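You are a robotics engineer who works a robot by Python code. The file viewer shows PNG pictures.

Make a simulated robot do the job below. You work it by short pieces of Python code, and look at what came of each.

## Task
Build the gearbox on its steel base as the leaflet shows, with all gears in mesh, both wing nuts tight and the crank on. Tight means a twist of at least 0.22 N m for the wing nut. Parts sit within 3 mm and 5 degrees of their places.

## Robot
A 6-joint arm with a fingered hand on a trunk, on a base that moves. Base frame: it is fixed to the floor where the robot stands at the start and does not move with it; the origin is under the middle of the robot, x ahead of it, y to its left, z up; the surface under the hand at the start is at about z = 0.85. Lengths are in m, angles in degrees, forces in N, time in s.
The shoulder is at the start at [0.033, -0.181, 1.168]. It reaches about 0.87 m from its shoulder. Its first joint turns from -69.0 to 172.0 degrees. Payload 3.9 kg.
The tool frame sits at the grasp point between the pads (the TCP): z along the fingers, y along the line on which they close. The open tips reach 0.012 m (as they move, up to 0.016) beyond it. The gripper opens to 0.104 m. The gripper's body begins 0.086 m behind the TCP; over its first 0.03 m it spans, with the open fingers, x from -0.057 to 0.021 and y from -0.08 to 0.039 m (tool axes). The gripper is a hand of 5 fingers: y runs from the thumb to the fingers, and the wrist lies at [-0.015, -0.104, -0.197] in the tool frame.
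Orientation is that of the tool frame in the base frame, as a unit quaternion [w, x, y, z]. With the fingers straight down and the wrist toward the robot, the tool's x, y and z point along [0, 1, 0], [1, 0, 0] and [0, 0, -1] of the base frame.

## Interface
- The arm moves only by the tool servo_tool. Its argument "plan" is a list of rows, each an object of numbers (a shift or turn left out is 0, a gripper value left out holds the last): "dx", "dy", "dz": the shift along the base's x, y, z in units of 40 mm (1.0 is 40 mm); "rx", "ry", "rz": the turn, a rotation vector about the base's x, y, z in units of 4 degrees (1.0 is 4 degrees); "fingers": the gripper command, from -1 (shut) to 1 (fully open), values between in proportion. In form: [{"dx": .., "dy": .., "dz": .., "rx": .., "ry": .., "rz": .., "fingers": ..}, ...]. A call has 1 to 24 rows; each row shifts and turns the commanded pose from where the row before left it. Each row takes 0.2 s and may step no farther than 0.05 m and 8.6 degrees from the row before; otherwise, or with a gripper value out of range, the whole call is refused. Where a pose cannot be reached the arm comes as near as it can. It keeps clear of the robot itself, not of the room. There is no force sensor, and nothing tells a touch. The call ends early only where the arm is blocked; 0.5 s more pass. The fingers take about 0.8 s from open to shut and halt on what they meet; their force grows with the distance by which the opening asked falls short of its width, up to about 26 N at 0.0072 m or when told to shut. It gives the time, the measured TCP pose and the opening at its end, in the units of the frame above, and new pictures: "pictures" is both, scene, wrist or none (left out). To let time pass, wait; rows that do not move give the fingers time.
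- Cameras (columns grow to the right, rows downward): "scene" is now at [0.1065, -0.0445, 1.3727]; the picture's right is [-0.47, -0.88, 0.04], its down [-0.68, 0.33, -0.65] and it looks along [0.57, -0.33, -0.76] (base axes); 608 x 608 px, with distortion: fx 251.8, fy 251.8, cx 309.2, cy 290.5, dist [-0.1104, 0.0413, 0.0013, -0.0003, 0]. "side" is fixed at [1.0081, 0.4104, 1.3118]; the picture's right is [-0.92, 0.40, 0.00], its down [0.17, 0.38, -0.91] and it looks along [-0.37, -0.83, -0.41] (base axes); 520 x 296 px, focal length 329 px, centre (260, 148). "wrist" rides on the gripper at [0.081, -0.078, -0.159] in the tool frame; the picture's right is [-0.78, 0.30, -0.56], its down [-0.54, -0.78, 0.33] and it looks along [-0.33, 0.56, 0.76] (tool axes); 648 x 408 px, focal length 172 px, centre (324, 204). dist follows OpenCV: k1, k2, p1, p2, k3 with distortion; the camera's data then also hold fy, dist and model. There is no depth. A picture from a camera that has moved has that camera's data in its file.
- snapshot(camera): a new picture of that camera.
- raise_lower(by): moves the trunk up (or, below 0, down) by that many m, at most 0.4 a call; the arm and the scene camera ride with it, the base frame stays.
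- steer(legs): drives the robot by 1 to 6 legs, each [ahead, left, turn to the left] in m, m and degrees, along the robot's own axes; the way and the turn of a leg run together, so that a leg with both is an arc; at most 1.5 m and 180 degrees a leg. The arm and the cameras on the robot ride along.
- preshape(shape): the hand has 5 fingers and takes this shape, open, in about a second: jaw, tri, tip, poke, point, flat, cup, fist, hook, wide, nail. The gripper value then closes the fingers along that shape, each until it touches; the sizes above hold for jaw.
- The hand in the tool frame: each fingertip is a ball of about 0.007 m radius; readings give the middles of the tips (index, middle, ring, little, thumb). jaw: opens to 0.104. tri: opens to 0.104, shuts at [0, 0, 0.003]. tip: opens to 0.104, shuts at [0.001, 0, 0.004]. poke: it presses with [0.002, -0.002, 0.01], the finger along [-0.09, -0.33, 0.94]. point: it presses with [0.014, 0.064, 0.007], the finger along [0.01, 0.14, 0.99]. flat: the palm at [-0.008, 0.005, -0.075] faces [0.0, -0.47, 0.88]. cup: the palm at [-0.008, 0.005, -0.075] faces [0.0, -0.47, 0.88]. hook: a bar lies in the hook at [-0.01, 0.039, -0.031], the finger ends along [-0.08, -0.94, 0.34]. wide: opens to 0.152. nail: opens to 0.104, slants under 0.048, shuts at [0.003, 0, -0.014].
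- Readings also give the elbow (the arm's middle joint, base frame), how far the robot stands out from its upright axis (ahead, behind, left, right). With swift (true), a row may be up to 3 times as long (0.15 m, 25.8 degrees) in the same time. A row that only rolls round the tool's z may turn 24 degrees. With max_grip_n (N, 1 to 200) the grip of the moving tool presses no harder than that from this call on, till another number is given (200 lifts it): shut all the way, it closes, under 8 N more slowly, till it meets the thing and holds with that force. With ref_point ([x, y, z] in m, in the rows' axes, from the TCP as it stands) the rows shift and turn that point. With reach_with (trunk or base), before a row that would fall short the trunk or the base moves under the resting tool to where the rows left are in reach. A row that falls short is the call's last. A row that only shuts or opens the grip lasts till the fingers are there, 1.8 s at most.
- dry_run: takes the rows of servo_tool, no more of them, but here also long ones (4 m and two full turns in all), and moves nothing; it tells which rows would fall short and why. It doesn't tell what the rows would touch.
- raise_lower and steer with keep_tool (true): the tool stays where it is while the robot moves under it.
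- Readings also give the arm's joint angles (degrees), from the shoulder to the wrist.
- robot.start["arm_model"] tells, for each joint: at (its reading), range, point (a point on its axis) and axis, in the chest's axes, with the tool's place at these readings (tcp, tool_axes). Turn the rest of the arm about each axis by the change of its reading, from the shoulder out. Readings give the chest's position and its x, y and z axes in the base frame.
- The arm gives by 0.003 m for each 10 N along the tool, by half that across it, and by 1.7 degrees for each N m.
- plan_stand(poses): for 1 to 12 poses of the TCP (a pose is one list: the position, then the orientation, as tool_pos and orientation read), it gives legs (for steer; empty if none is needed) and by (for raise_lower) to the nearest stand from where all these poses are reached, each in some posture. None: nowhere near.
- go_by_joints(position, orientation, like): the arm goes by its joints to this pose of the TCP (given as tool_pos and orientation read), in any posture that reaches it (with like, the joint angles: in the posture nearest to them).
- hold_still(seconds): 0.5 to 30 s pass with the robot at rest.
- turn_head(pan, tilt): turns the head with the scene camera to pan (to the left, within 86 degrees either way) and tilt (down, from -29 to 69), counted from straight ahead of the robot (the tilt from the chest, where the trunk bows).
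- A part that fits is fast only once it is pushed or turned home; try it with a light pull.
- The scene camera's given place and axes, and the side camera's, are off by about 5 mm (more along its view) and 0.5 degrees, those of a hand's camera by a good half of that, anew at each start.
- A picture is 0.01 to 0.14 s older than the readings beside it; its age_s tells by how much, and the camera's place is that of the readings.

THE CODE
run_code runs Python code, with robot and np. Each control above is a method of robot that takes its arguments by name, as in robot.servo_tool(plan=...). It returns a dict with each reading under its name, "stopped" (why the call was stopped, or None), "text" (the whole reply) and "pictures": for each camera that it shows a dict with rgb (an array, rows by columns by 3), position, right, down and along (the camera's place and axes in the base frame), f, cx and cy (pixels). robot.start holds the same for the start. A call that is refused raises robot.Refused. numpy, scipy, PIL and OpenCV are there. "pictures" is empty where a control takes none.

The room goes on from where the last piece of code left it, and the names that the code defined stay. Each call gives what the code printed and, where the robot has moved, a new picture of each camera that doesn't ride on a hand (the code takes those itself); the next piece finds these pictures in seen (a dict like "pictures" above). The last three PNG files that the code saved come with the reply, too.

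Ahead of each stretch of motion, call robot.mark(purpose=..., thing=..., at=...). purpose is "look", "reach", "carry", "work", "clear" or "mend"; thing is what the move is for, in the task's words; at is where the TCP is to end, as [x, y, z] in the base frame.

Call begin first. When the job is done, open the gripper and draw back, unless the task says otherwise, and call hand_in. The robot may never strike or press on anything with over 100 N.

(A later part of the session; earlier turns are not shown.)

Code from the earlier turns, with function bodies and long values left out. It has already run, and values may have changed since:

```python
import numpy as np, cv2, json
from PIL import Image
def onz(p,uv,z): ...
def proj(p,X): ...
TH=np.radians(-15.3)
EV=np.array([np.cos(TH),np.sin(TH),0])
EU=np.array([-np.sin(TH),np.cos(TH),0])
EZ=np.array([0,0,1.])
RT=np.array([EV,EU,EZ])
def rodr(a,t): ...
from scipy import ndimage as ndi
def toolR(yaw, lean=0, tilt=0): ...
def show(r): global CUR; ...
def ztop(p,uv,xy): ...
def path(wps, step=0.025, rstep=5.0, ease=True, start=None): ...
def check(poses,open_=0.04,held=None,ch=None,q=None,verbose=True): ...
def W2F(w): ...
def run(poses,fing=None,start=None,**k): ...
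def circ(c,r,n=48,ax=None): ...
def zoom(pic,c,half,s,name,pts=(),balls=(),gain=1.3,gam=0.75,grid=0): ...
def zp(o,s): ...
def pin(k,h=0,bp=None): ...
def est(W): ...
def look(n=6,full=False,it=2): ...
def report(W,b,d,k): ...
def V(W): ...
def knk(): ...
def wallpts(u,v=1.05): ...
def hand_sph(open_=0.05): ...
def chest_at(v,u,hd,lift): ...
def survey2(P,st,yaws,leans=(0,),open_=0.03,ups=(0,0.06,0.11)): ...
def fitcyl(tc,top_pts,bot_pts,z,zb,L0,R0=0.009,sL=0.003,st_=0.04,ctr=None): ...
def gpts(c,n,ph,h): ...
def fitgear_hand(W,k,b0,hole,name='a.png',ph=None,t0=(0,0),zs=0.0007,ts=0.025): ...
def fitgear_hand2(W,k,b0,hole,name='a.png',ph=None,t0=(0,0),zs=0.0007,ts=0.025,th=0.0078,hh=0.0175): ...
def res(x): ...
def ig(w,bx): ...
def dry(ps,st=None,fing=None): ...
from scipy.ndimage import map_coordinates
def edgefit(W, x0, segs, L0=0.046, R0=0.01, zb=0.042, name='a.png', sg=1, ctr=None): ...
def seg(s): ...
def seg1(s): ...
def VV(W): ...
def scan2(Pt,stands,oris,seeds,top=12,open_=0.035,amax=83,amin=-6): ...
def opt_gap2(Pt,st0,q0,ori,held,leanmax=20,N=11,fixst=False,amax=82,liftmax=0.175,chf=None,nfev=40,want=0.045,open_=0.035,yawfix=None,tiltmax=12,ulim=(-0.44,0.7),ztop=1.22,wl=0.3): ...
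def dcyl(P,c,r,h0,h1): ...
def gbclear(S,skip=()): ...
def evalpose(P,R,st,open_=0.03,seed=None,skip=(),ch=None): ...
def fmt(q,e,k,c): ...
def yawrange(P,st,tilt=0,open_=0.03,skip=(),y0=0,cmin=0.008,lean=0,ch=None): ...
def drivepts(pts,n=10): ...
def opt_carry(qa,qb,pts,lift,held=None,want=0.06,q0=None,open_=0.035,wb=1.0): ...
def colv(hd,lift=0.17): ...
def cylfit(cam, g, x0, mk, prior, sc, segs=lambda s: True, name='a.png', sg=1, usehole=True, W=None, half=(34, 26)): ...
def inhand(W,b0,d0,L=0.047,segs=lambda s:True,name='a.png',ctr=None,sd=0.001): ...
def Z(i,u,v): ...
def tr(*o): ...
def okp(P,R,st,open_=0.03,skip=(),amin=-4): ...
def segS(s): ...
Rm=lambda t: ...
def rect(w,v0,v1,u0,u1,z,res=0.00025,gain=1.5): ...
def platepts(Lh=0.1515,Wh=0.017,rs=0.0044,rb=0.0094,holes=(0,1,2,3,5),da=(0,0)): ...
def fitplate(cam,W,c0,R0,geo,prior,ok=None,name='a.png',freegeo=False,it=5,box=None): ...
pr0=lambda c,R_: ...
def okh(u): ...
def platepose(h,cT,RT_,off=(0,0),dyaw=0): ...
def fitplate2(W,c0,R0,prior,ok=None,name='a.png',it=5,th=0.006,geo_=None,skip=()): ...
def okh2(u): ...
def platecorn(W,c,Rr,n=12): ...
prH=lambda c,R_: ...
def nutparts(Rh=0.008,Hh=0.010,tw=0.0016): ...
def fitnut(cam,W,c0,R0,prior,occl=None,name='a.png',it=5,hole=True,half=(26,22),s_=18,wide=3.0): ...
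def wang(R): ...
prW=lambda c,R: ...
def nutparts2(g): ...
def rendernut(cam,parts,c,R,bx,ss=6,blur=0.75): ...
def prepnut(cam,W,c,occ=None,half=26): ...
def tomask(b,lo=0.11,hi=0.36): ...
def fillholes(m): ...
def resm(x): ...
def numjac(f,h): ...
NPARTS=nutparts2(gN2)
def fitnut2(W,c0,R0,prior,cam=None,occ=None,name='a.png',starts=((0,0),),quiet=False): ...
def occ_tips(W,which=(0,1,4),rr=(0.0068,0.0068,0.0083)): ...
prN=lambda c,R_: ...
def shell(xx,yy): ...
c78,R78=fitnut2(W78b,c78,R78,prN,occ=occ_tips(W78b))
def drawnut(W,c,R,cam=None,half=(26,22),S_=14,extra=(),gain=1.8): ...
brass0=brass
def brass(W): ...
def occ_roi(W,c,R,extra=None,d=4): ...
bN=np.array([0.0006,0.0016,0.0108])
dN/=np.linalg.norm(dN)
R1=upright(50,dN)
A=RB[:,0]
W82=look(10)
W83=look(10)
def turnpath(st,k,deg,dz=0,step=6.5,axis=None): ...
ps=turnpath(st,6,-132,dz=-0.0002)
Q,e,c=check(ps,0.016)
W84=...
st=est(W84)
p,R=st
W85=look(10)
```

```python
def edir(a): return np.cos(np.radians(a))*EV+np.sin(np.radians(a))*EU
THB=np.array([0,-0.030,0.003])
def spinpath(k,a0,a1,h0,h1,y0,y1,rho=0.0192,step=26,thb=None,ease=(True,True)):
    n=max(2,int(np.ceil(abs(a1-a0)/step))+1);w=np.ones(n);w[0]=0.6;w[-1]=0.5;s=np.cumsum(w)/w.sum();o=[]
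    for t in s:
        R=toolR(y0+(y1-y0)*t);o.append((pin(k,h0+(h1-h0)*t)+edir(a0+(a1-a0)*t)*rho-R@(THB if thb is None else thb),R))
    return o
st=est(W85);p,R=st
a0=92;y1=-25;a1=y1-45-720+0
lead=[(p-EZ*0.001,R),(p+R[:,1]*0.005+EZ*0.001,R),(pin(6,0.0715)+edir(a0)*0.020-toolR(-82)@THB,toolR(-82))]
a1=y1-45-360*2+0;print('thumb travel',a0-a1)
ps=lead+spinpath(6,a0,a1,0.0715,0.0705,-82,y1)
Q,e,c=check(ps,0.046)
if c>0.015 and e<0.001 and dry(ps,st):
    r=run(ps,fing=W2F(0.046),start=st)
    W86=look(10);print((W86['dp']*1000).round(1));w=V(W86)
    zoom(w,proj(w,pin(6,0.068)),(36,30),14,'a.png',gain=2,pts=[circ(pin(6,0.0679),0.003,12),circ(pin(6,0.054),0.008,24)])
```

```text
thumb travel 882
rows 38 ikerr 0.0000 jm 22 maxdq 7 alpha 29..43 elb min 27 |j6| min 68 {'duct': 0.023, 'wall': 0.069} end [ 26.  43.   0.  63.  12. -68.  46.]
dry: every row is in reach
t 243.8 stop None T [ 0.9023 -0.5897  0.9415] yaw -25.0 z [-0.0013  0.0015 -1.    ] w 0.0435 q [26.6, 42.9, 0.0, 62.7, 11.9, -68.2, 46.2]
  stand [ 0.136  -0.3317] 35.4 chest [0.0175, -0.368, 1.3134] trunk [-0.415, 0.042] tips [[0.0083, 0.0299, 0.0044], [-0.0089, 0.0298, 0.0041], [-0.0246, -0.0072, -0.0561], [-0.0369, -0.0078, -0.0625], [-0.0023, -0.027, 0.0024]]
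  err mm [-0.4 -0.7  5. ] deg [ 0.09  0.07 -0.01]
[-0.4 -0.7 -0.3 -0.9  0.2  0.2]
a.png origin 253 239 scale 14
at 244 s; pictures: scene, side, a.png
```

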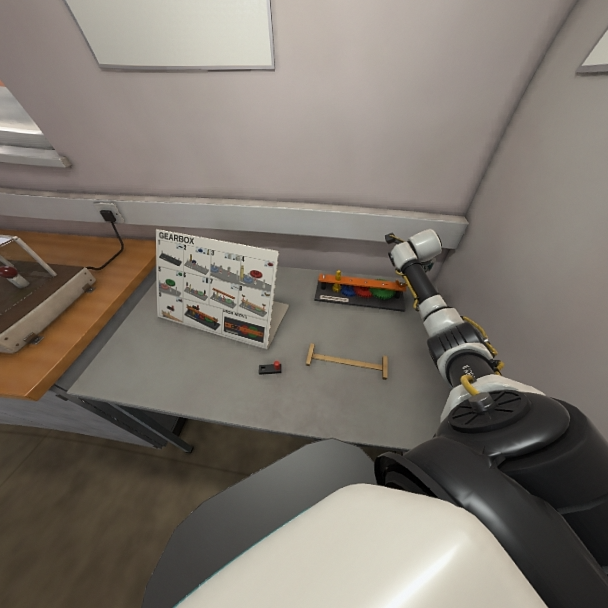

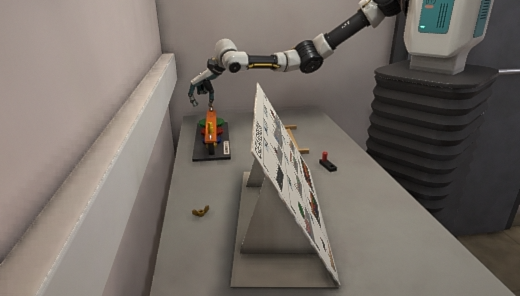

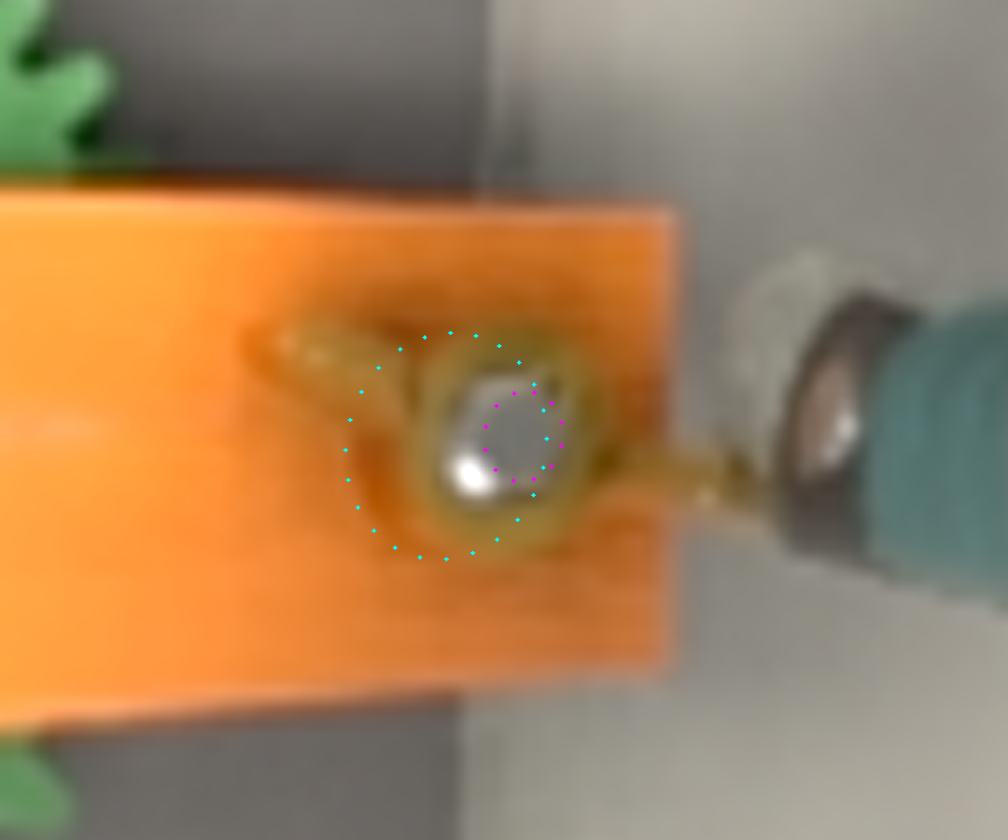

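```python
def nutoverlay(W,k,ang,h,half=(30,24),S_=16,gain=2):
    return drawnut(W,pin(k,h),rodr(EZ,TH+np.radians(ang)),cam=V(W),half=half,S_=S_,extra=[circ(pin(k,0.0679),0.003,12),circ(pin(k,h+0.0093),0.0045,16)],gain=gain)
def tipsrel(W,k):
    p,R=est(W)
    for nm,i in (('index',0),('middle',1),('thumb',4)):
        d=RT@(p+R@np.array(W['tips'])[i]-pin(k));print(nm,'rho %.1f ang %.0f h %.1f'%(np.hypot(*d[:2])*1000,np.degrees(np.arctan2(d[1],d[0])),d[2]*1000),end=' | ')
    print()
tipsrel(W86,6);w=V(W86);z=zp((253,239),14)
for uv in ((285,335),(770,505)):
    d=RT@(onz(w,z(*uv),pin(6,0.0726)[2])-pin(6));print(np.hypot(*d[:2]),np.degrees(np.arctan2(d[1],d[0])))
print('hub top h',(ztop(w,z(503,441),pin(6)[:2])-pin(6))[2],(ztop(w,z(521,434),pin(6)[:2])-pin(6))[2])
Image.fromarray(np.hstack([nutoverlay(W86,6,78,0.054,S_=12),nutoverlay(W86,6,78,0.056,S_=12)])).save('a.png')
Image.fromarray(W86['rgb']).resize((1296,816),Image.BICUBIC).save('b.png')
```

```text
index rho 74.2 ang -31 h 72.9 | middle rho 77.7 ang -43 h 73.2 | thumb rho 24.7 ang -72 h 75.0 | 
0.020388030833206994 70.19198447771905
0.01813884789238366 -108.17194354890967
hub top h 0.06425404641448573 0.06745875612685615
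at 244 s; pictures: a.png, b.png
```

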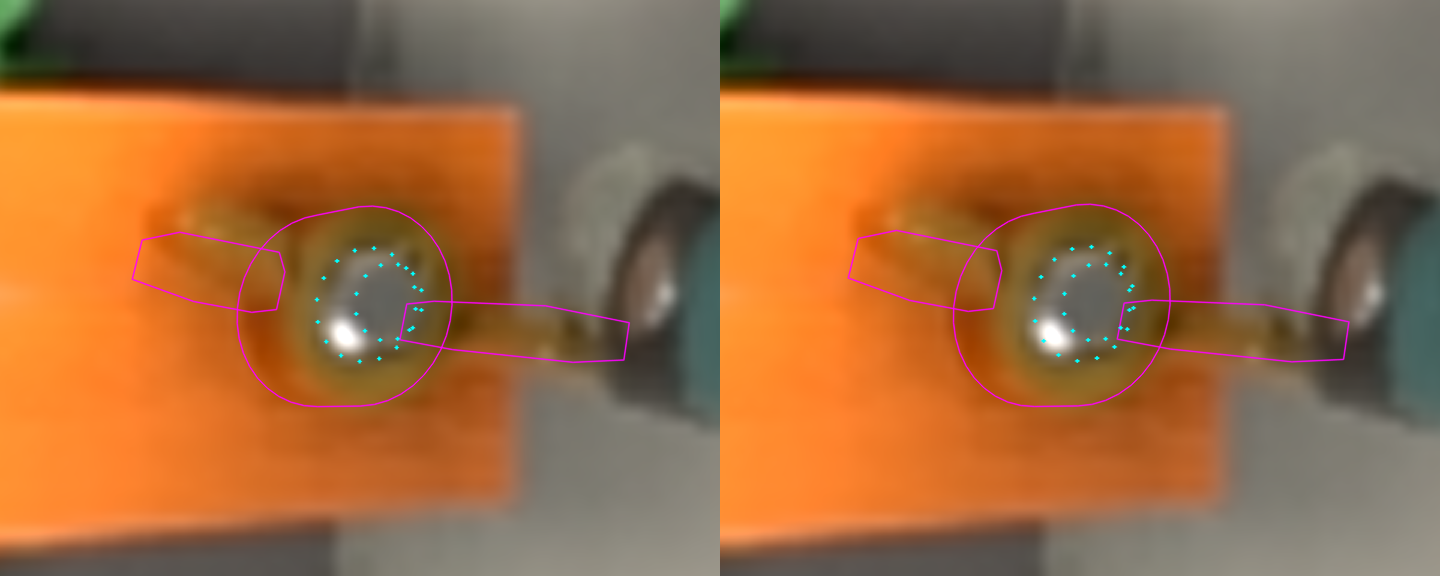

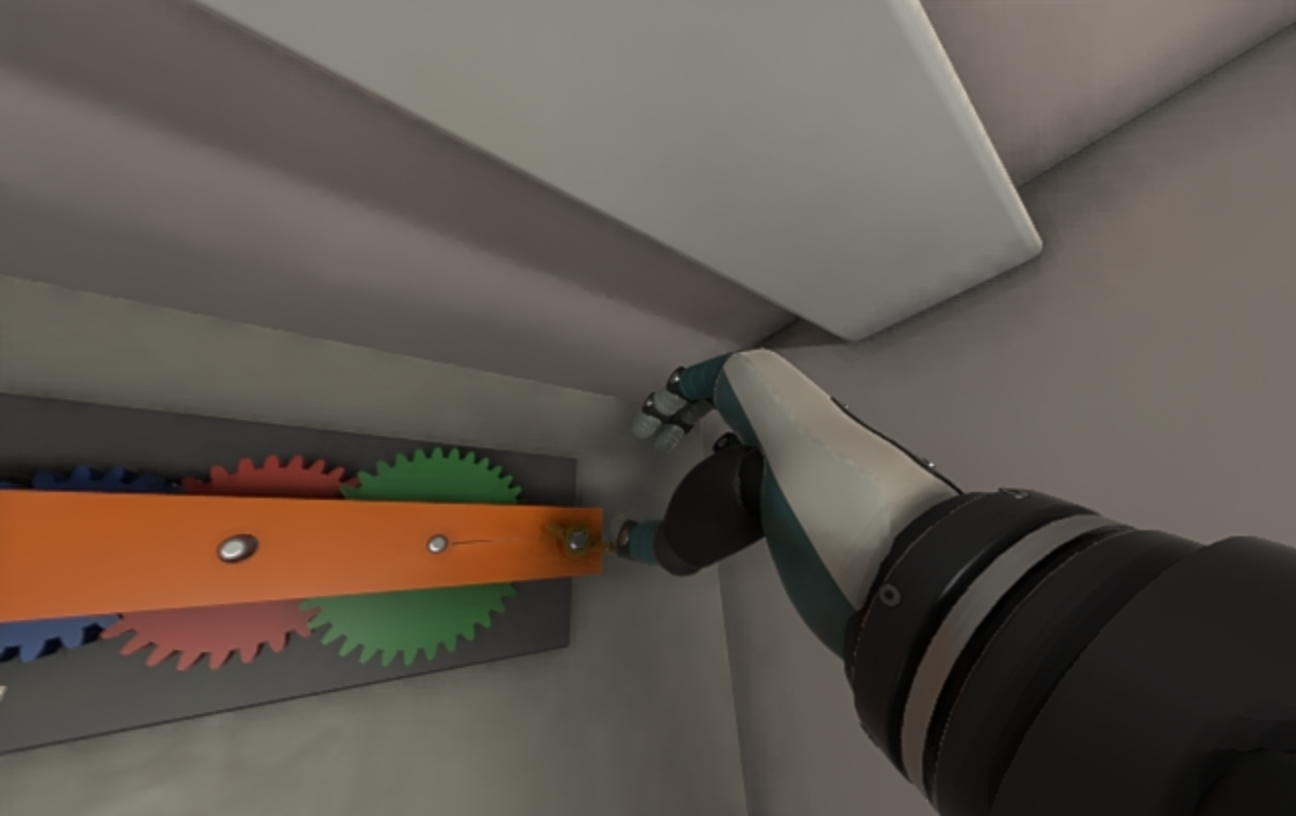

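```python
def wingangle(W,k,h=0.0545,a0=None,show_=None):
    # score wing directions by how much the two wing tops differ in hue from the plate
    w=V(W);F=W['f32'].astype(float);g=F[...,1]/(F[...,0]+4);b=brass0(W);m=np.clip((g-0.52)/0.12,0,1)*np.clip((b-0.2)/0.1,0,1)
    As=np.arange(0,180,1.0);sc=[]
    for a in As:
        P=np.array([pin(k,h+z_)+edir(a)*r_*s for s in (1,-1) for r_,z_ in ((0.011,0.0155),(0.013,0.018),(0.015,0.018),(0.017,0.018),(0.019,0.018))])
        sc.append(map_coordinates(m,proj(w,P)[:,::-1].T,order=1).sum())
    sc=ndi.gaussian_filter1d(np.array(sc),3,mode='wrap');a=As[sc.argmax()];print('wings at %.0f (score %.1f)'%(a,sc.max()));return a
wingangle(W86,6)
st=est(W86);Ry=toolR(-25)
tp=lambda a,h,rho,R_:(pin(6,h)+edir(a)*rho-R_@THB,R_)
ps=[tp(-66,0.072,0.021,Ry),tp(-70,0.069,0.0185,Ry),tp(-86,0.0682,0.018,Ry),tp(-102,0.068,0.018,Ry),tp(-116,0.068,0.018,Ry)]
r=run(ps,start=st)
W87=look(10);print((W87['dp']*1000).round(1));tipsrel(W87,6);a=wingangle(W87,6)
Image.fromarray(nutoverlay(W87,6,a,0.0545,half=(34,28),S_=14)).save('a.png')
```

```text
wings at 72 (score 5.7)
t 245.9 stop None T [ 0.8898 -0.5859  0.9329] yaw -24.9 z [ 0.0074  0.0036 -1.    ] w 0.0447 q [21.9, 43.6, 0.0, 67.8, 12.7, -69.0, 49.4]
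  stand [ 0.136  -0.3316] 35.4 chest [0.0175, -0.3687, 1.3133] trunk [-0.415, 0.042] tips [[0.0083, 0.0299, 0.0044], [-0.0089, 0.0298, 0.0041], [-0.0246, -0.0072, -0.0561], [-0.0369, -0.0078, -0.0625], [-0.0009, -0.0305, 0.0044]]
  err mm [ 1.6  1.3 -1.1] deg [ 0.21 -0.42  0.1 ]
[-0.7 -0.7 -0.2 -0.6  0.3  0. ]
index rho 61.0 ang -34 h 66.0 | middle rho 65.8 ang -49 h 66.2 | thumb rho 18.8 ang -115 h 65.7 | 
wings at 16 (score 6.1)
at 246 s; pictures: scene, side, a.png
```

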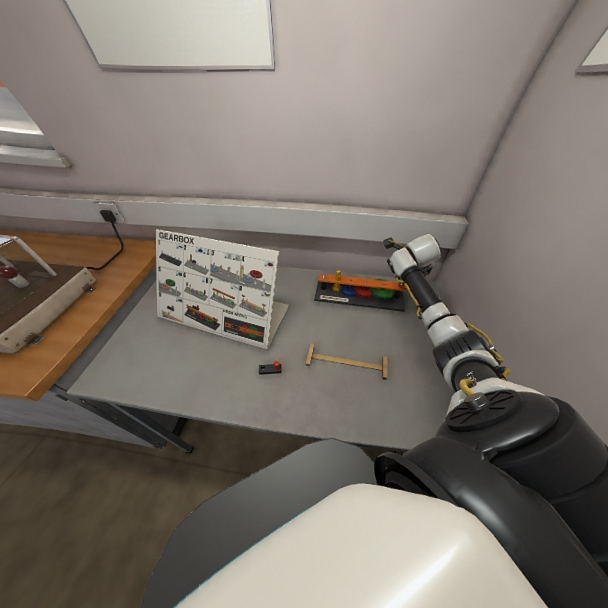

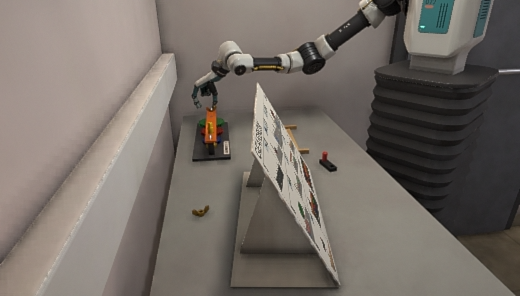

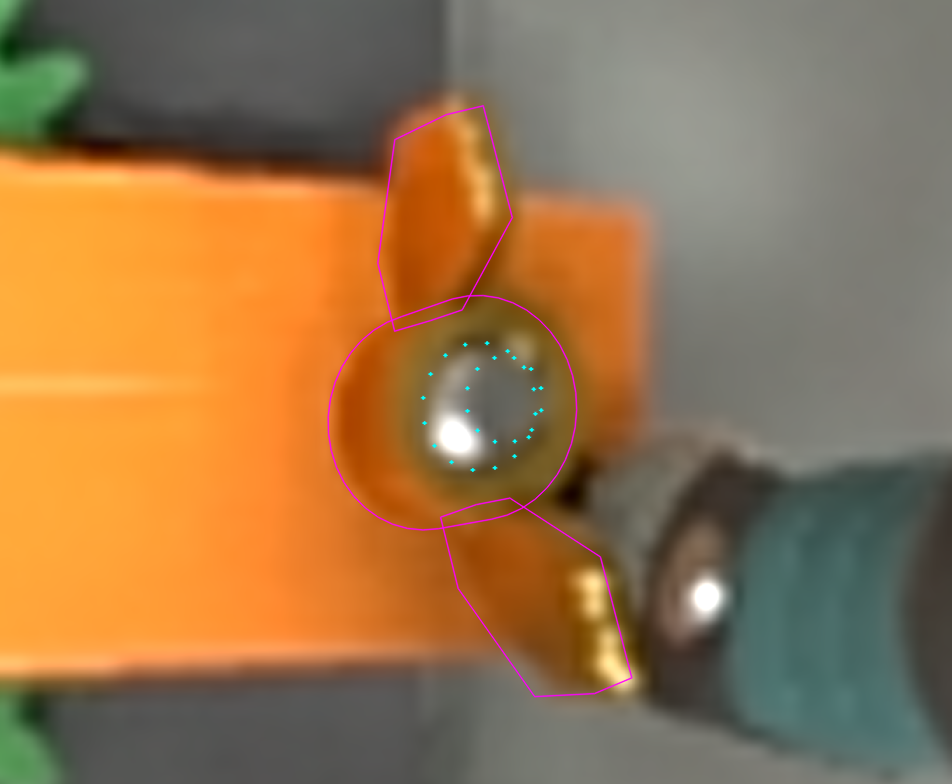

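```python
st=est(W87)
ps=[tp(a_,0.0685,0.0183,toolR(y_)) for a_,y_ in ((-130,-22),(-148,-18),(-165,-15))]
r=run(ps,start=st)
W88=look(10);print((W88['dp']*1000).round(1));tipsrel(W88,6);a=wingangle(W88,6)
Image.fromarray(nutoverlay(W88,6,a,0.0545,half=(34,28),S_=14)).save('a.png')
```

```text
t 247.2 stop None T [ 0.8796 -0.5704  0.9368] yaw -15.2 z [ 0.     -0.0028 -1.    ] w 0.0469 q [17.7, 45.4, 0.0, 73.9, 18.4, -67.5, 43.0]
  stand [ 0.1359 -0.3316] 35.4 chest [0.0171, -0.3685, 1.3133] trunk [-0.415, 0.042] tips [[0.0083, 0.0299, 0.0044], [-0.0089, 0.0298, 0.0041], [-0.0246, -0.0072, -0.0561], [-0.0369, -0.0078, -0.0625], [-0.0014, -0.0329, 0.0031]]
  err mm [-0.7  0.4  2.3] deg [-0.16 -0.   -0.21]
[-0.4  0.5 -0.7 -0.4  0.9  0.1]
index rho 43.0 ang -16 h 68.0 | middle rho 46.5 ang -38 h 68.4 | thumb rho 22.3 ang -168 h 69.3 | 
wings at 176 (score 5.8)
at 247 s; pictures: scene, side, a.png
```

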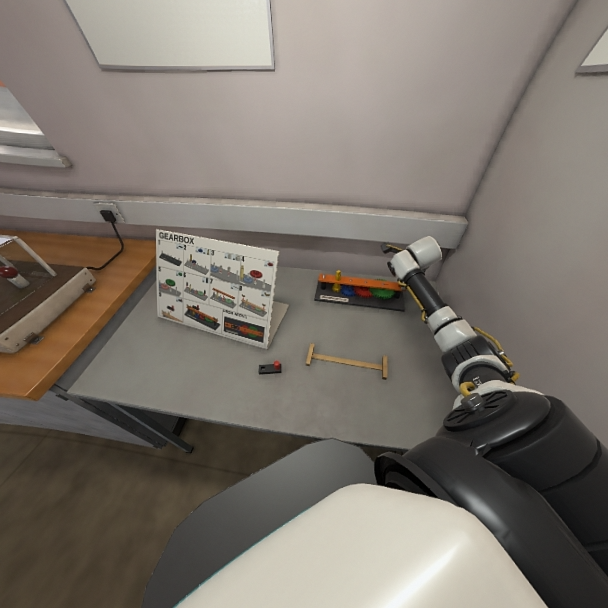

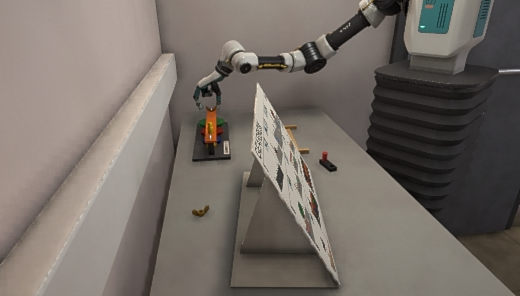

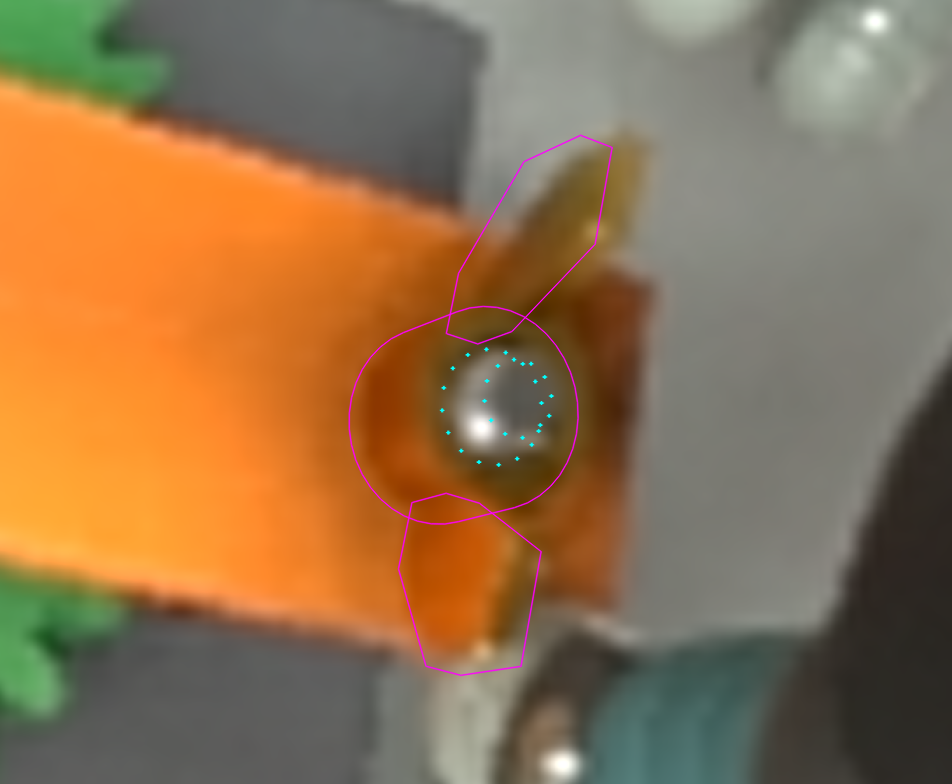

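```python
def wingangle2(W,k,h=0.0542,lo=0,hi=180):
    # match the outline of both wings to colour edges
    w=V(W);F=cv2.GaussianBlur(W['f32'].astype(np.float32),(0,0),0.5);Lg=np.log(F+12)
    As=np.arange(lo,hi,1.0);sc=[]
    for a in As:
        R=rodr(EZ,TH+np.radians(a));s=0;n_=0
        for P in NPARTS[1:]:
            Pw=pin(k,h)+P@R.T;u=proj(w,Pw);ix=cv2.convexHull(u.astype(np.float32),returnPoints=False)[:,0];cen=u[ix].mean(0)
            for i,j in zip(ix,np.roll(ix,-1)):
                if max(abs(P[i,0]),abs(P[j,0]))<0.011:continue
                d=u[j]-u[i];L=np.linalg.norm(d)
                if L<0.5:continue
                n=np.array([d[1],-d[0]])/L;m_=max(1,int(L));q=u[i]+np.outer((np.arange(m_)+.5)/m_,d)
                g=np.array([map_coordinates(Lg[...,c],(q+0.7*n)[:,::-1].T,order=1)-map_coordinates(Lg[...,c],(q-0.7*n)[:,::-1].T,order=1) for c in range(3)])
                s+=np.minimum(np.linalg.norm(g,axis=0),0.35).sum();n_+=m_
        sc.append(s/n_)
    sc=ndi.gaussian_filter1d(np.array(sc),1,mode='nearest');a=As[sc.argmax()];print('wings at %.0f (score %.2f)'%(a,sc.max()));return a
for W_,l,h in ((W86,40,100),(W87,-15,45),(W88,140,200)):aw=wingangle2(W_,6,lo=l,hi=h)
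def hand_jaw(open_):
    o=open_/2+0.007;H=[[0.085,-0.085,-0.168,0.021],[0.05,-0.08,-0.165,0.014]]
    for x in (0.004,-0.018,-0.037):H+=[[x,-0.025,-0.105,0.022],[x,0.0,-0.092,0.02],[x,0.02-(0.006 if x<-0.03 else 0),-0.076,0.016]]
    for x,dz in ((0.008,0),(-0.011,0),(-0.029,-0.004),(-0.045,-0.018)):H+=[[x,0.026+o*0.5,-0.032+dz*0.7,0.010],[x,0.013+o*0.87,-0.008+dz,0.009],[x,o,0.004+dz,0.008]]
    H+=[[0,-o,0.003,0.008],[0,-o*0.85-0.012,-0.015,0.010],[0,-o*0.4-0.022,-0.055,0.015],[0,-0.035,-0.08,0.017]]
    return np.array(H)
hand_tri=hand_sph
robot.mark(purpose='work',thing='right wing nut',at=[float(x) for x in pin(6,0.069)])
r=robot.preshape(shape='jaw');show(r);hand_sph=hand_jaw
yw=aw-90-36;Rj=toolR(yw);pj_=pin(6,0.0692)+Rj[:,0]*0.014
st=est(W88);ps=path([(pj_,Rj)],step=0.012,rstep=6.5,start=st)
Q,e,c=check(ps,0.07)
if c>0.015 and dry(ps,st):
    r=run(ps,fing=list(np.linspace(W2F(0.09),W2F(0.052),len(ps))),start=st)
    W89=look(10);print((W89['dp']*1000).round(1));p,R=est(W89);print('stud in tool',(R.T@(pin(6,0.066)-p)*1000).round(1));a=wingangle2(W89,6,lo=140,hi=200)
    Image.fromarray(nutoverlay(W89,6,a,0.0542,half=(44,38),S_=11)).save('a.png')
```

```text
wings at 72 (score 0.17)
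wings at 19 (score 0.28)
wings at 168 (score 0.26)
t 248.1 stop None T [ 0.8799 -0.5698  0.9368] yaw -15.2 z [-0.0014 -0.0014 -1.    ] w 0.0974 q [17.8, 45.4, 0.0, 73.8, 18.5, -67.5, 42.9]
  stand [ 0.136  -0.3316] 35.4 chest [0.0173, -0.3682, 1.3133] trunk [-0.415, 0.042] tips [[0.0063, 0.0568, 0.003], [-0.0108, 0.058, 0.0037], [-0.0277, 0.054, 0.0014], [-0.0446, 0.0479, -0.0135], [-0.0002, -0.0585, 0.0021]]
rows 11 ikerr 0.0000 jm 49 maxdq 9 alpha 46..56 elb min 70 |j6| min 56 {'duct': 0.069, 'wallR': 0.04} end [ 17.  56.   0.  70.  68. -61. -27.]
dry: every row is in reach
t 251.7 stop None T [ 0.8619 -0.5475  0.9323] yaw 42.2 z [-0.0014  0.0025 -1.    ] w 0.0522 q [17.5, 55.2, 0.0, 69.1, 67.8, -61.0, -27.2]
  stand [ 0.1359 -0.3316] 35.4 chest [0.0173, -0.3686, 1.3133] trunk [-0.415, 0.042] tips [[0.0055, 0.0326, 0.0043], [-0.011, 0.0334, 0.0036], [-0.0267, 0.0338, -0.0003], [-0.0429, 0.0363, -0.0114], [0.0006, -0.0341, 0.0029]]
  err mm [2.3 0.4 0.1] deg [0.14 0.08 0.21]
[-0.9  0.2 -0.4  0.3  0.1  0.6]
stud in tool [-14.1  -1.8   2.1]
wings at 172 (score 0.22)
at 252 s; pictures: scene, side, a.png
```

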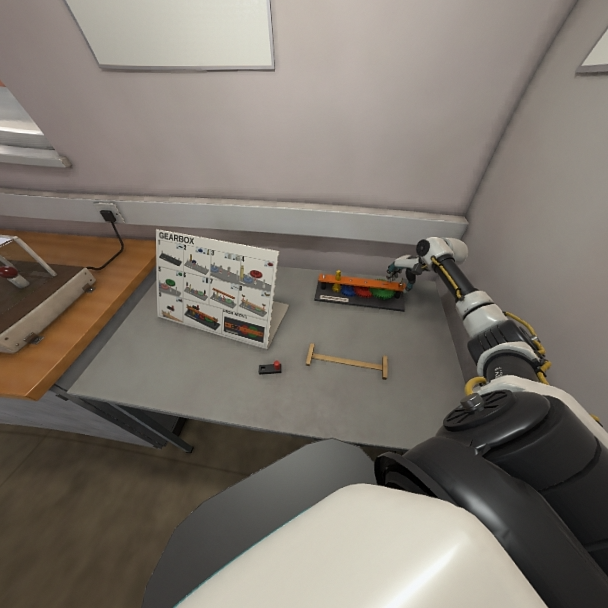

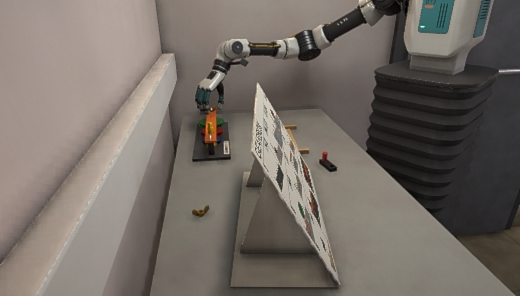

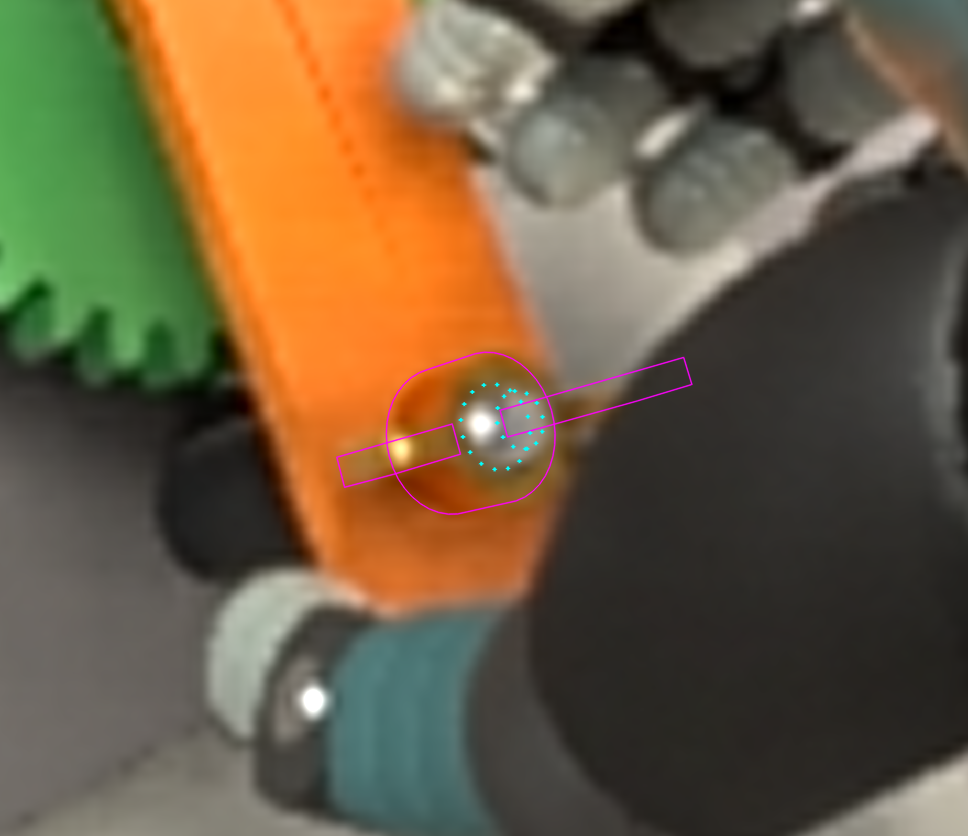

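```python
r=robot.servo_tool(plan=[dict(fingers=W2F(0.04)),dict(fingers=W2F(0.028)),dict(fingers=-1)],max_grip_n=200);show(r)
W90=look(10);print((W90['dp']*1000).round(1));p,R=est(W90);print('stud in tool',(R.T@(pin(6,0.066)-p)*1000).round(1));a=wingangle2(W90,6,lo=120,hi=180)
Image.fromarray(np.hstack([nutoverlay(W90,6,a,0.0542,half=(32,28),S_=11),zoom(W90,proj(V(W90),pin(6,0.064)),(32,28),11,None,gain=2)])).save('a.png')
```

```text
t 254.9 stop None T [ 0.8633 -0.5446  0.9302] yaw 42.5 z [ 0.0011  0.0038 -1.    ] w 0.0057 q [17.8, 55.0, 0.0, 68.9, 67.9, -61.0, -27.6]
  stand [ 0.136  -0.3316] 35.4 chest [0.0188, -0.3686, 1.3131] trunk [-0.415, 0.042] tips [[0.0055, 0.0013, 0.0024], [-0.0125, 0.0078, 0.0037], [-0.0266, 0.01, -0.0026], [-0.0438, 0.0027, -0.0122], [0.0008, -0.0108, 0.0003]]
[-0.6  0.6  0.   1.4 -0.2  0.2]
stud in tool [-15.   -4.2   1.2]
wings at 169 (score 0.15)
at 255 s; pictures: scene, side, a.png
```

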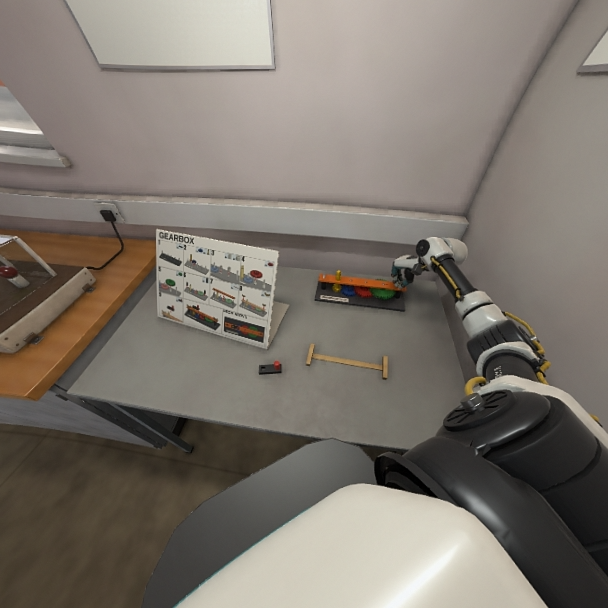

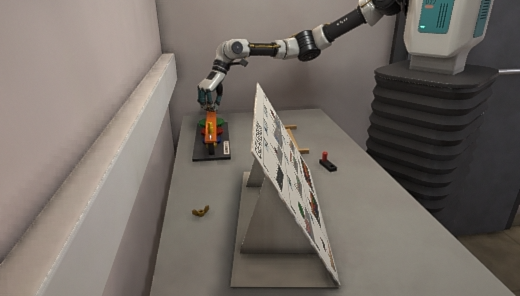

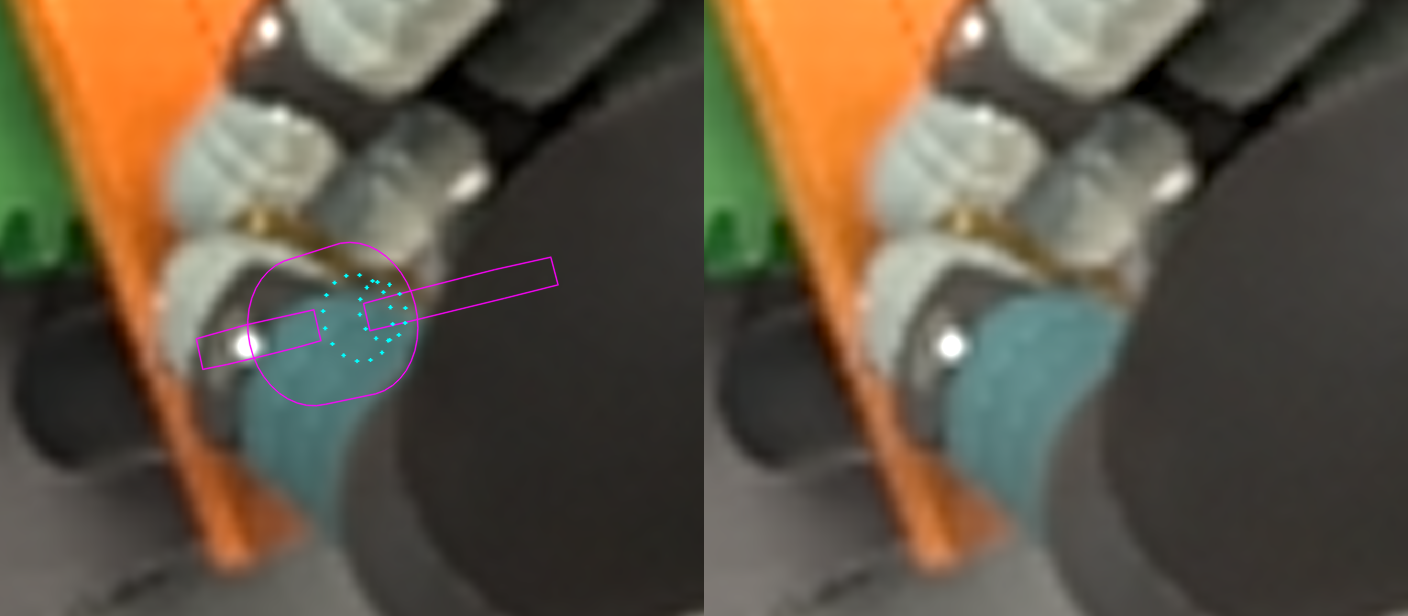

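```python
st=est(W90)
ps=turnpath(st,6,-30,step=5)
r=run(ps,start=st)
W91=look(10);print((W91['dp']*1000).round(1));p,R=est(W91);print('stud in tool',(R.T@(pin(6,0.066)-p)*1000).round(1))
Image.fromarray(np.hstack([zoom(W_,(322,240),(32,28),11,None,gain=2) for W_ in (W90,W91)])).save('a.png')
```

```text
t 256.5 stop None T [ 0.8697 -0.5429  0.9306] yaw 12.7 z [ 0.0058  0.0058 -1.    ] w 0.0048 q [12.7, 51.0, 0.0, 77.8, 40.1, -58.2, 15.8]
  stand [ 0.136  -0.3316] 35.4 chest [0.018, -0.3669, 1.3139] trunk [-0.415, 0.042] tips [[0.005, 0.001, 0.0019], [-0.0121, 0.0083, 0.0038], [-0.0266, 0.01, -0.0026], [-0.0435, 0.0018, -0.0116], [0.0002, -0.0113, 0.0013]]
  err mm [-0.2 -0.1  0.3] deg [ 0.17 -0.16  0.31]
[-0.8 -0.2  0.1  0.6 -0.1  0.9]
stud in tool [-15.1  -4.3   2.1]
at 257 s; pictures: scene, side, a.png
```

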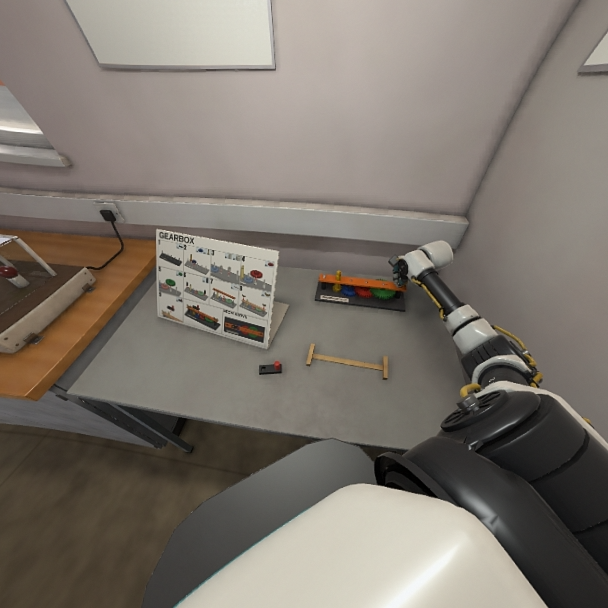

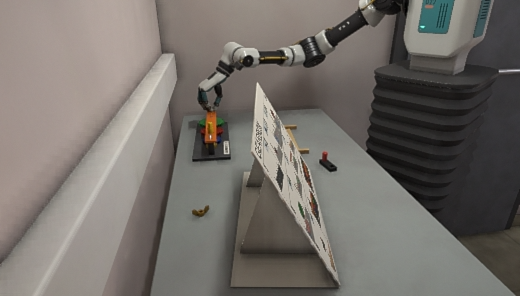

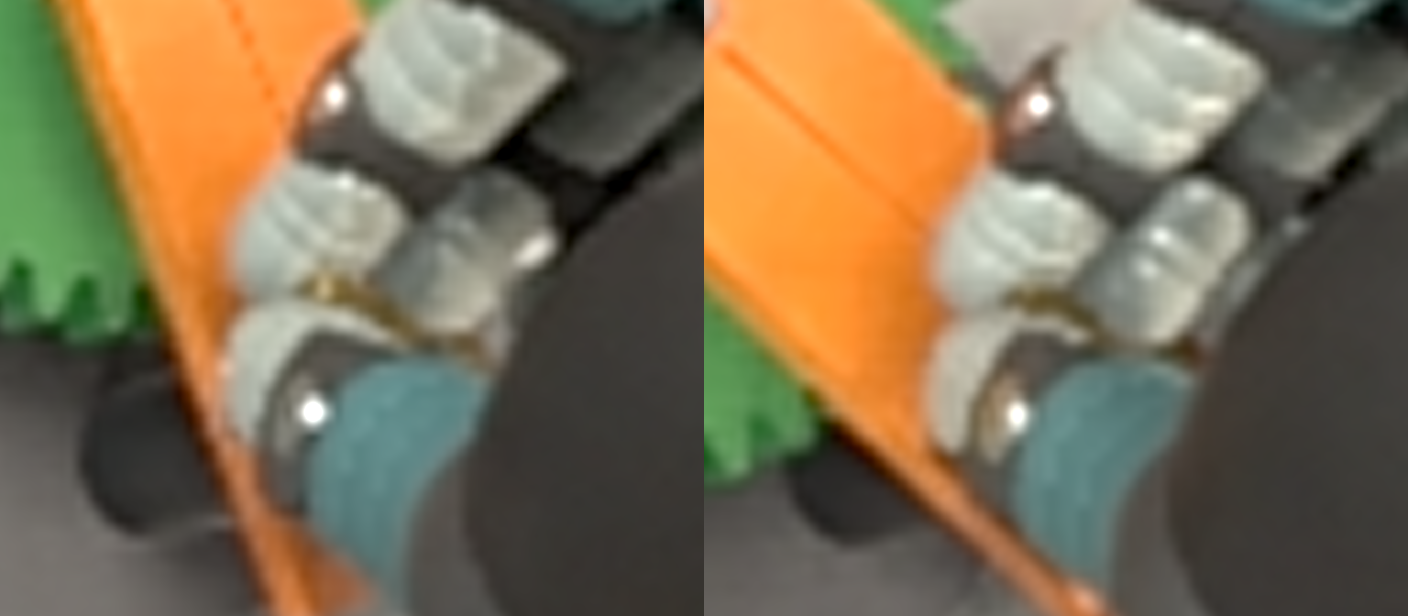

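```python
st=est(W91)
ps=turnpath(st,6,-30,step=5)
r=run(ps,start=st)
W92=look(10);print((W92['dp']*1000).round(1));p,R=est(W92);print('stud in tool',(R.T@(pin(6,0.066)-p)*1000).round(1))
Image.fromarray(np.hstack([zoom(W_,(322,240),(32,28),11,None,gain=2) for W_ in (W91,W92)])).save('a.png')
```

```text
t 258.5 stop None T [ 0.8791 -0.5452  0.9307] yaw -17.5 z [ 0.0016  0.0099 -1.    ] w 0.004 q [19.2, 41.9, 0.0, 74.5, 13.9, -69.7, 46.1]
  stand [ 0.136  -0.3316] 35.4 chest [0.0185, -0.3669, 1.3139] trunk [-0.415, 0.042] tips [[0.005, 0.001, 0.0019], [-0.01, 0.0065, 0.0037], [-0.0266, 0.01, -0.0026], [-0.0435, 0.0018, -0.0116], [0.0014, -0.0116, 0.0005]]
  err mm [ 1.6 -0.1 -0.5] deg [ 0.35  0.34 -0.25]
[-0.3 -0.9 -0.6 -1.1  0.5  0.7]
stud in tool [-14.4  -5.    1.7]
at 259 s; pictures: scene, side, a.png
```

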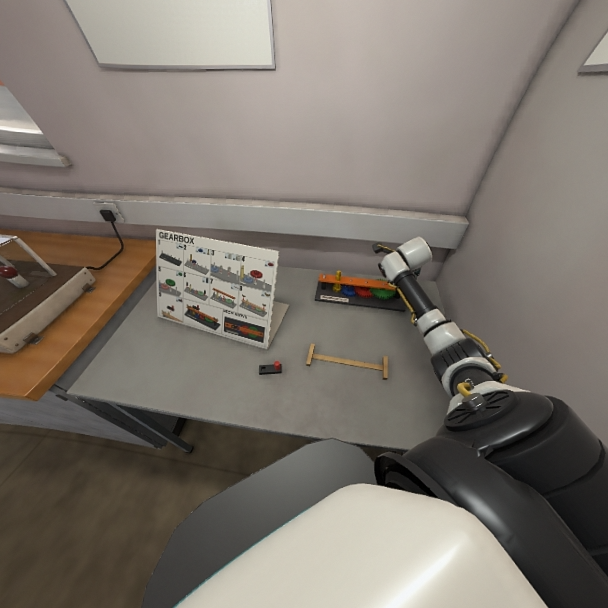

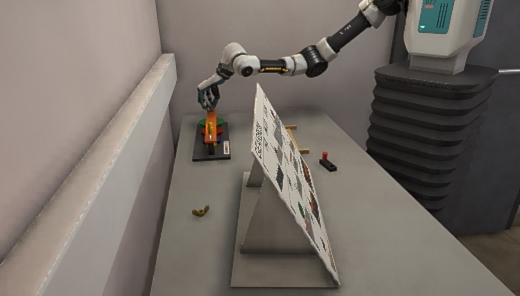

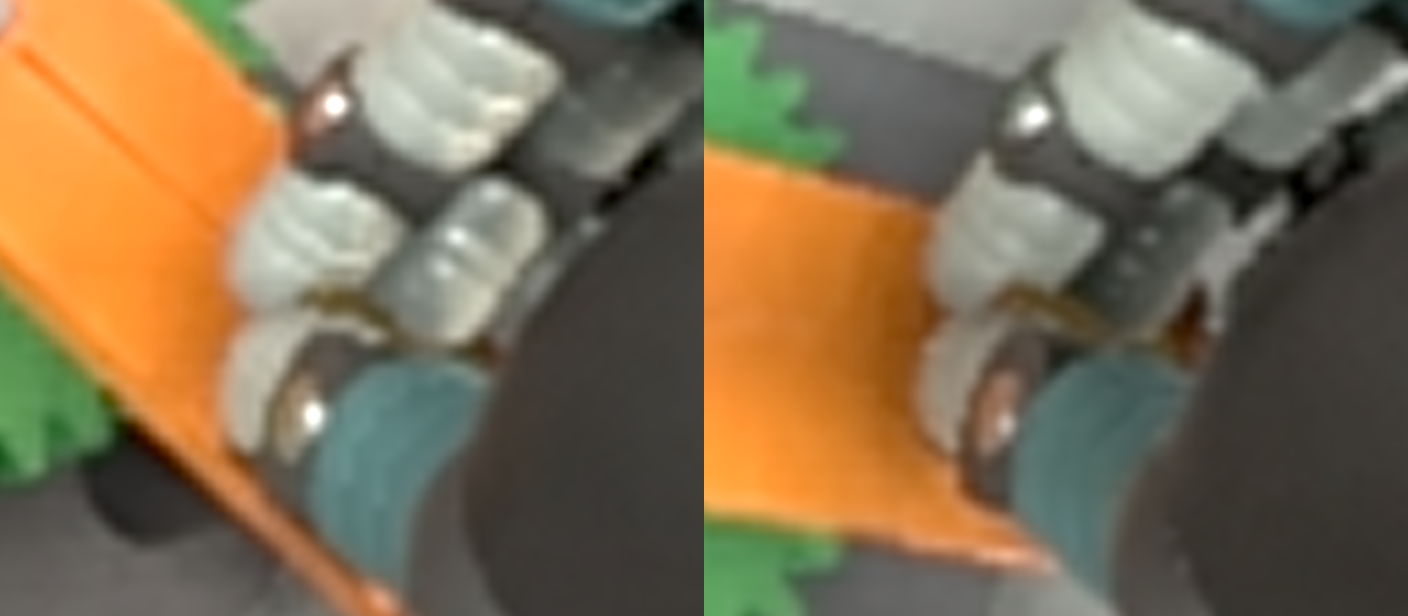

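```python
st=est(W92)
ps=turnpath(st,6,-30,step=5);Q,e,c=check(ps,0.01)
r=run(ps,start=st)
W93=look(10);print((W93['dp']*1000).round(1));p,R=est(W93);print('stud in tool',(R.T@(pin(6,0.066)-p)*1000).round(1))
Image.fromarray(np.hstack([zoom(W_,(322,240),(32,28),11,None,gain=2) for W_ in (W92,W93)])).save('a.png')
```

```text
rows 7 ikerr 0.0000 jm 34 maxdq 4 alpha 34..41 elb min 62 |j6| min 71 {'duct': 0.086} end [ 31.  34.   0.  62.  -5. -81.  69.]
t 260.3 stop None T [ 0.8835 -0.5526  0.9313] yaw -47.6 z [ 0.0033  0.0064 -1.    ] w 0.0034 q [31.2, 33.9, 0.0, 61.0, -5.4, -81.1, 68.6]
  stand [ 0.136  -0.3316] 35.4 chest [0.0203, -0.3666, 1.3126] trunk [-0.415, 0.042] tips [[0.0046, -0.0002, 0.0017], [-0.0106, 0.0063, 0.0044], [-0.0266, 0.01, -0.0026], [-0.0435, 0.0018, -0.0116], [0.002, -0.0119, 0.0018]]
  err mm [ 0.6 -0.4  0.5] deg [ 0.04  0.17 -0.16]
[-0.5  0.1 -0.1  0.   0.3  1.2]
stud in tool [-14.   -5.3   2.3]
at 260 s; pictures: scene, side, a.png
```

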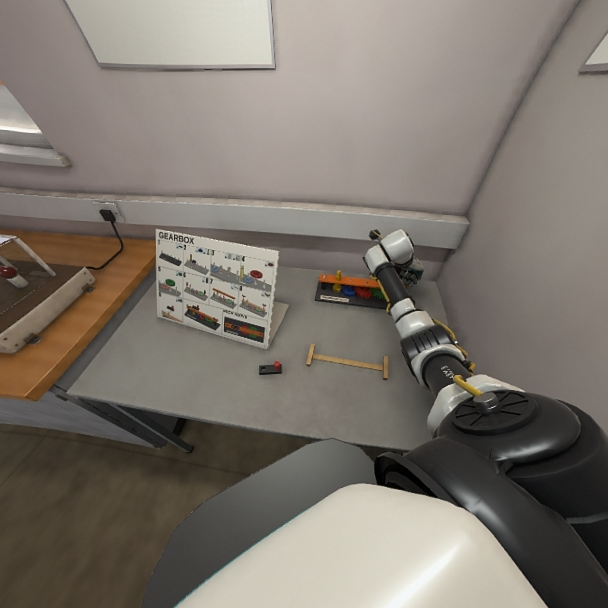

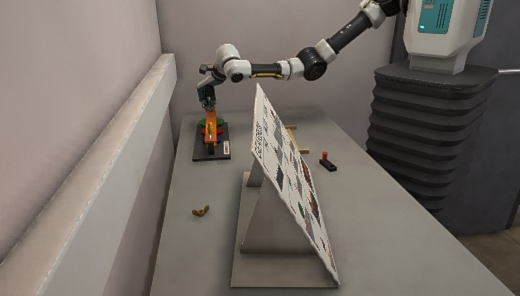

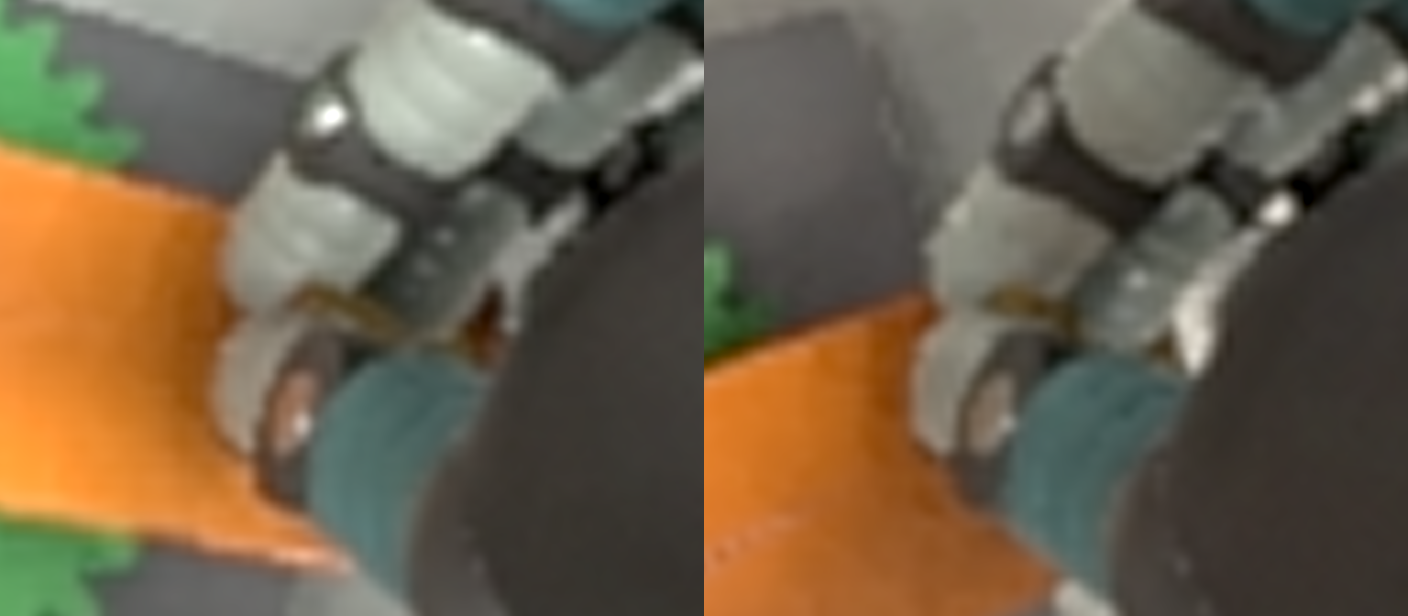

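```python
import inspect
st=est(W93)
ps=turnpath(st,6,-30,step=5)
if dry(ps,st):
    robot.mark(purpose='work',thing='right wing nut',at=list(map(float,ps[-1][0])))
    run(ps,start=st)
    W94=look(6);tipsrel(W94,6);print(np.round(np.array(W94['tips'])*1000,1))
    a=wingangle2(W94,6,lo=-20,hi=60)
    im=nutoverlay(W94,6,a,0.0542)
    print(type(im))
```

```text
dry: every row is in reach
t 262.0 stop None T [ 0.8849 -0.5614  0.9311] yaw -77.8 z [ 0.0092  0.0043 -0.9999] w 0.0036 q [48.0, 29.2, 0.0, 34.9, -18.0, -86.5, 92.3]
  stand [ 0.1359 -0.3316] 35.4 chest [0.0205, -0.3681, 1.3134] trunk [-0.415, 0.042] tips [[0.0046, -0.0002, 0.0017], [-0.011, 0.0051, 0.003], [-0.0266, 0.01, -0.0026], [-0.0435, 0.0018, -0.0116], [0.002, -0.0119, 0.0018]]
  err mm [ 1.1 -1.  -0.3] deg [ 0.09 -0.21 -0.19]
index rho 20.3 ang -6 h 66.8 | middle rho 12.4 ang -60 h 65.3 | thumb rho 17.5 ang 30 h 66.7 | 
[[  4.6  -0.2   1.7]
 [-11.    5.1   3. ]
 [-26.6  10.   -2.6]
 [-43.5   1.8 -11.6]
 [  2.  -11.9   1.8]]
wings at 9 (score 0.14)
<class 'numpy.ndarray'>
at 262 s; pictures: scene, side
```

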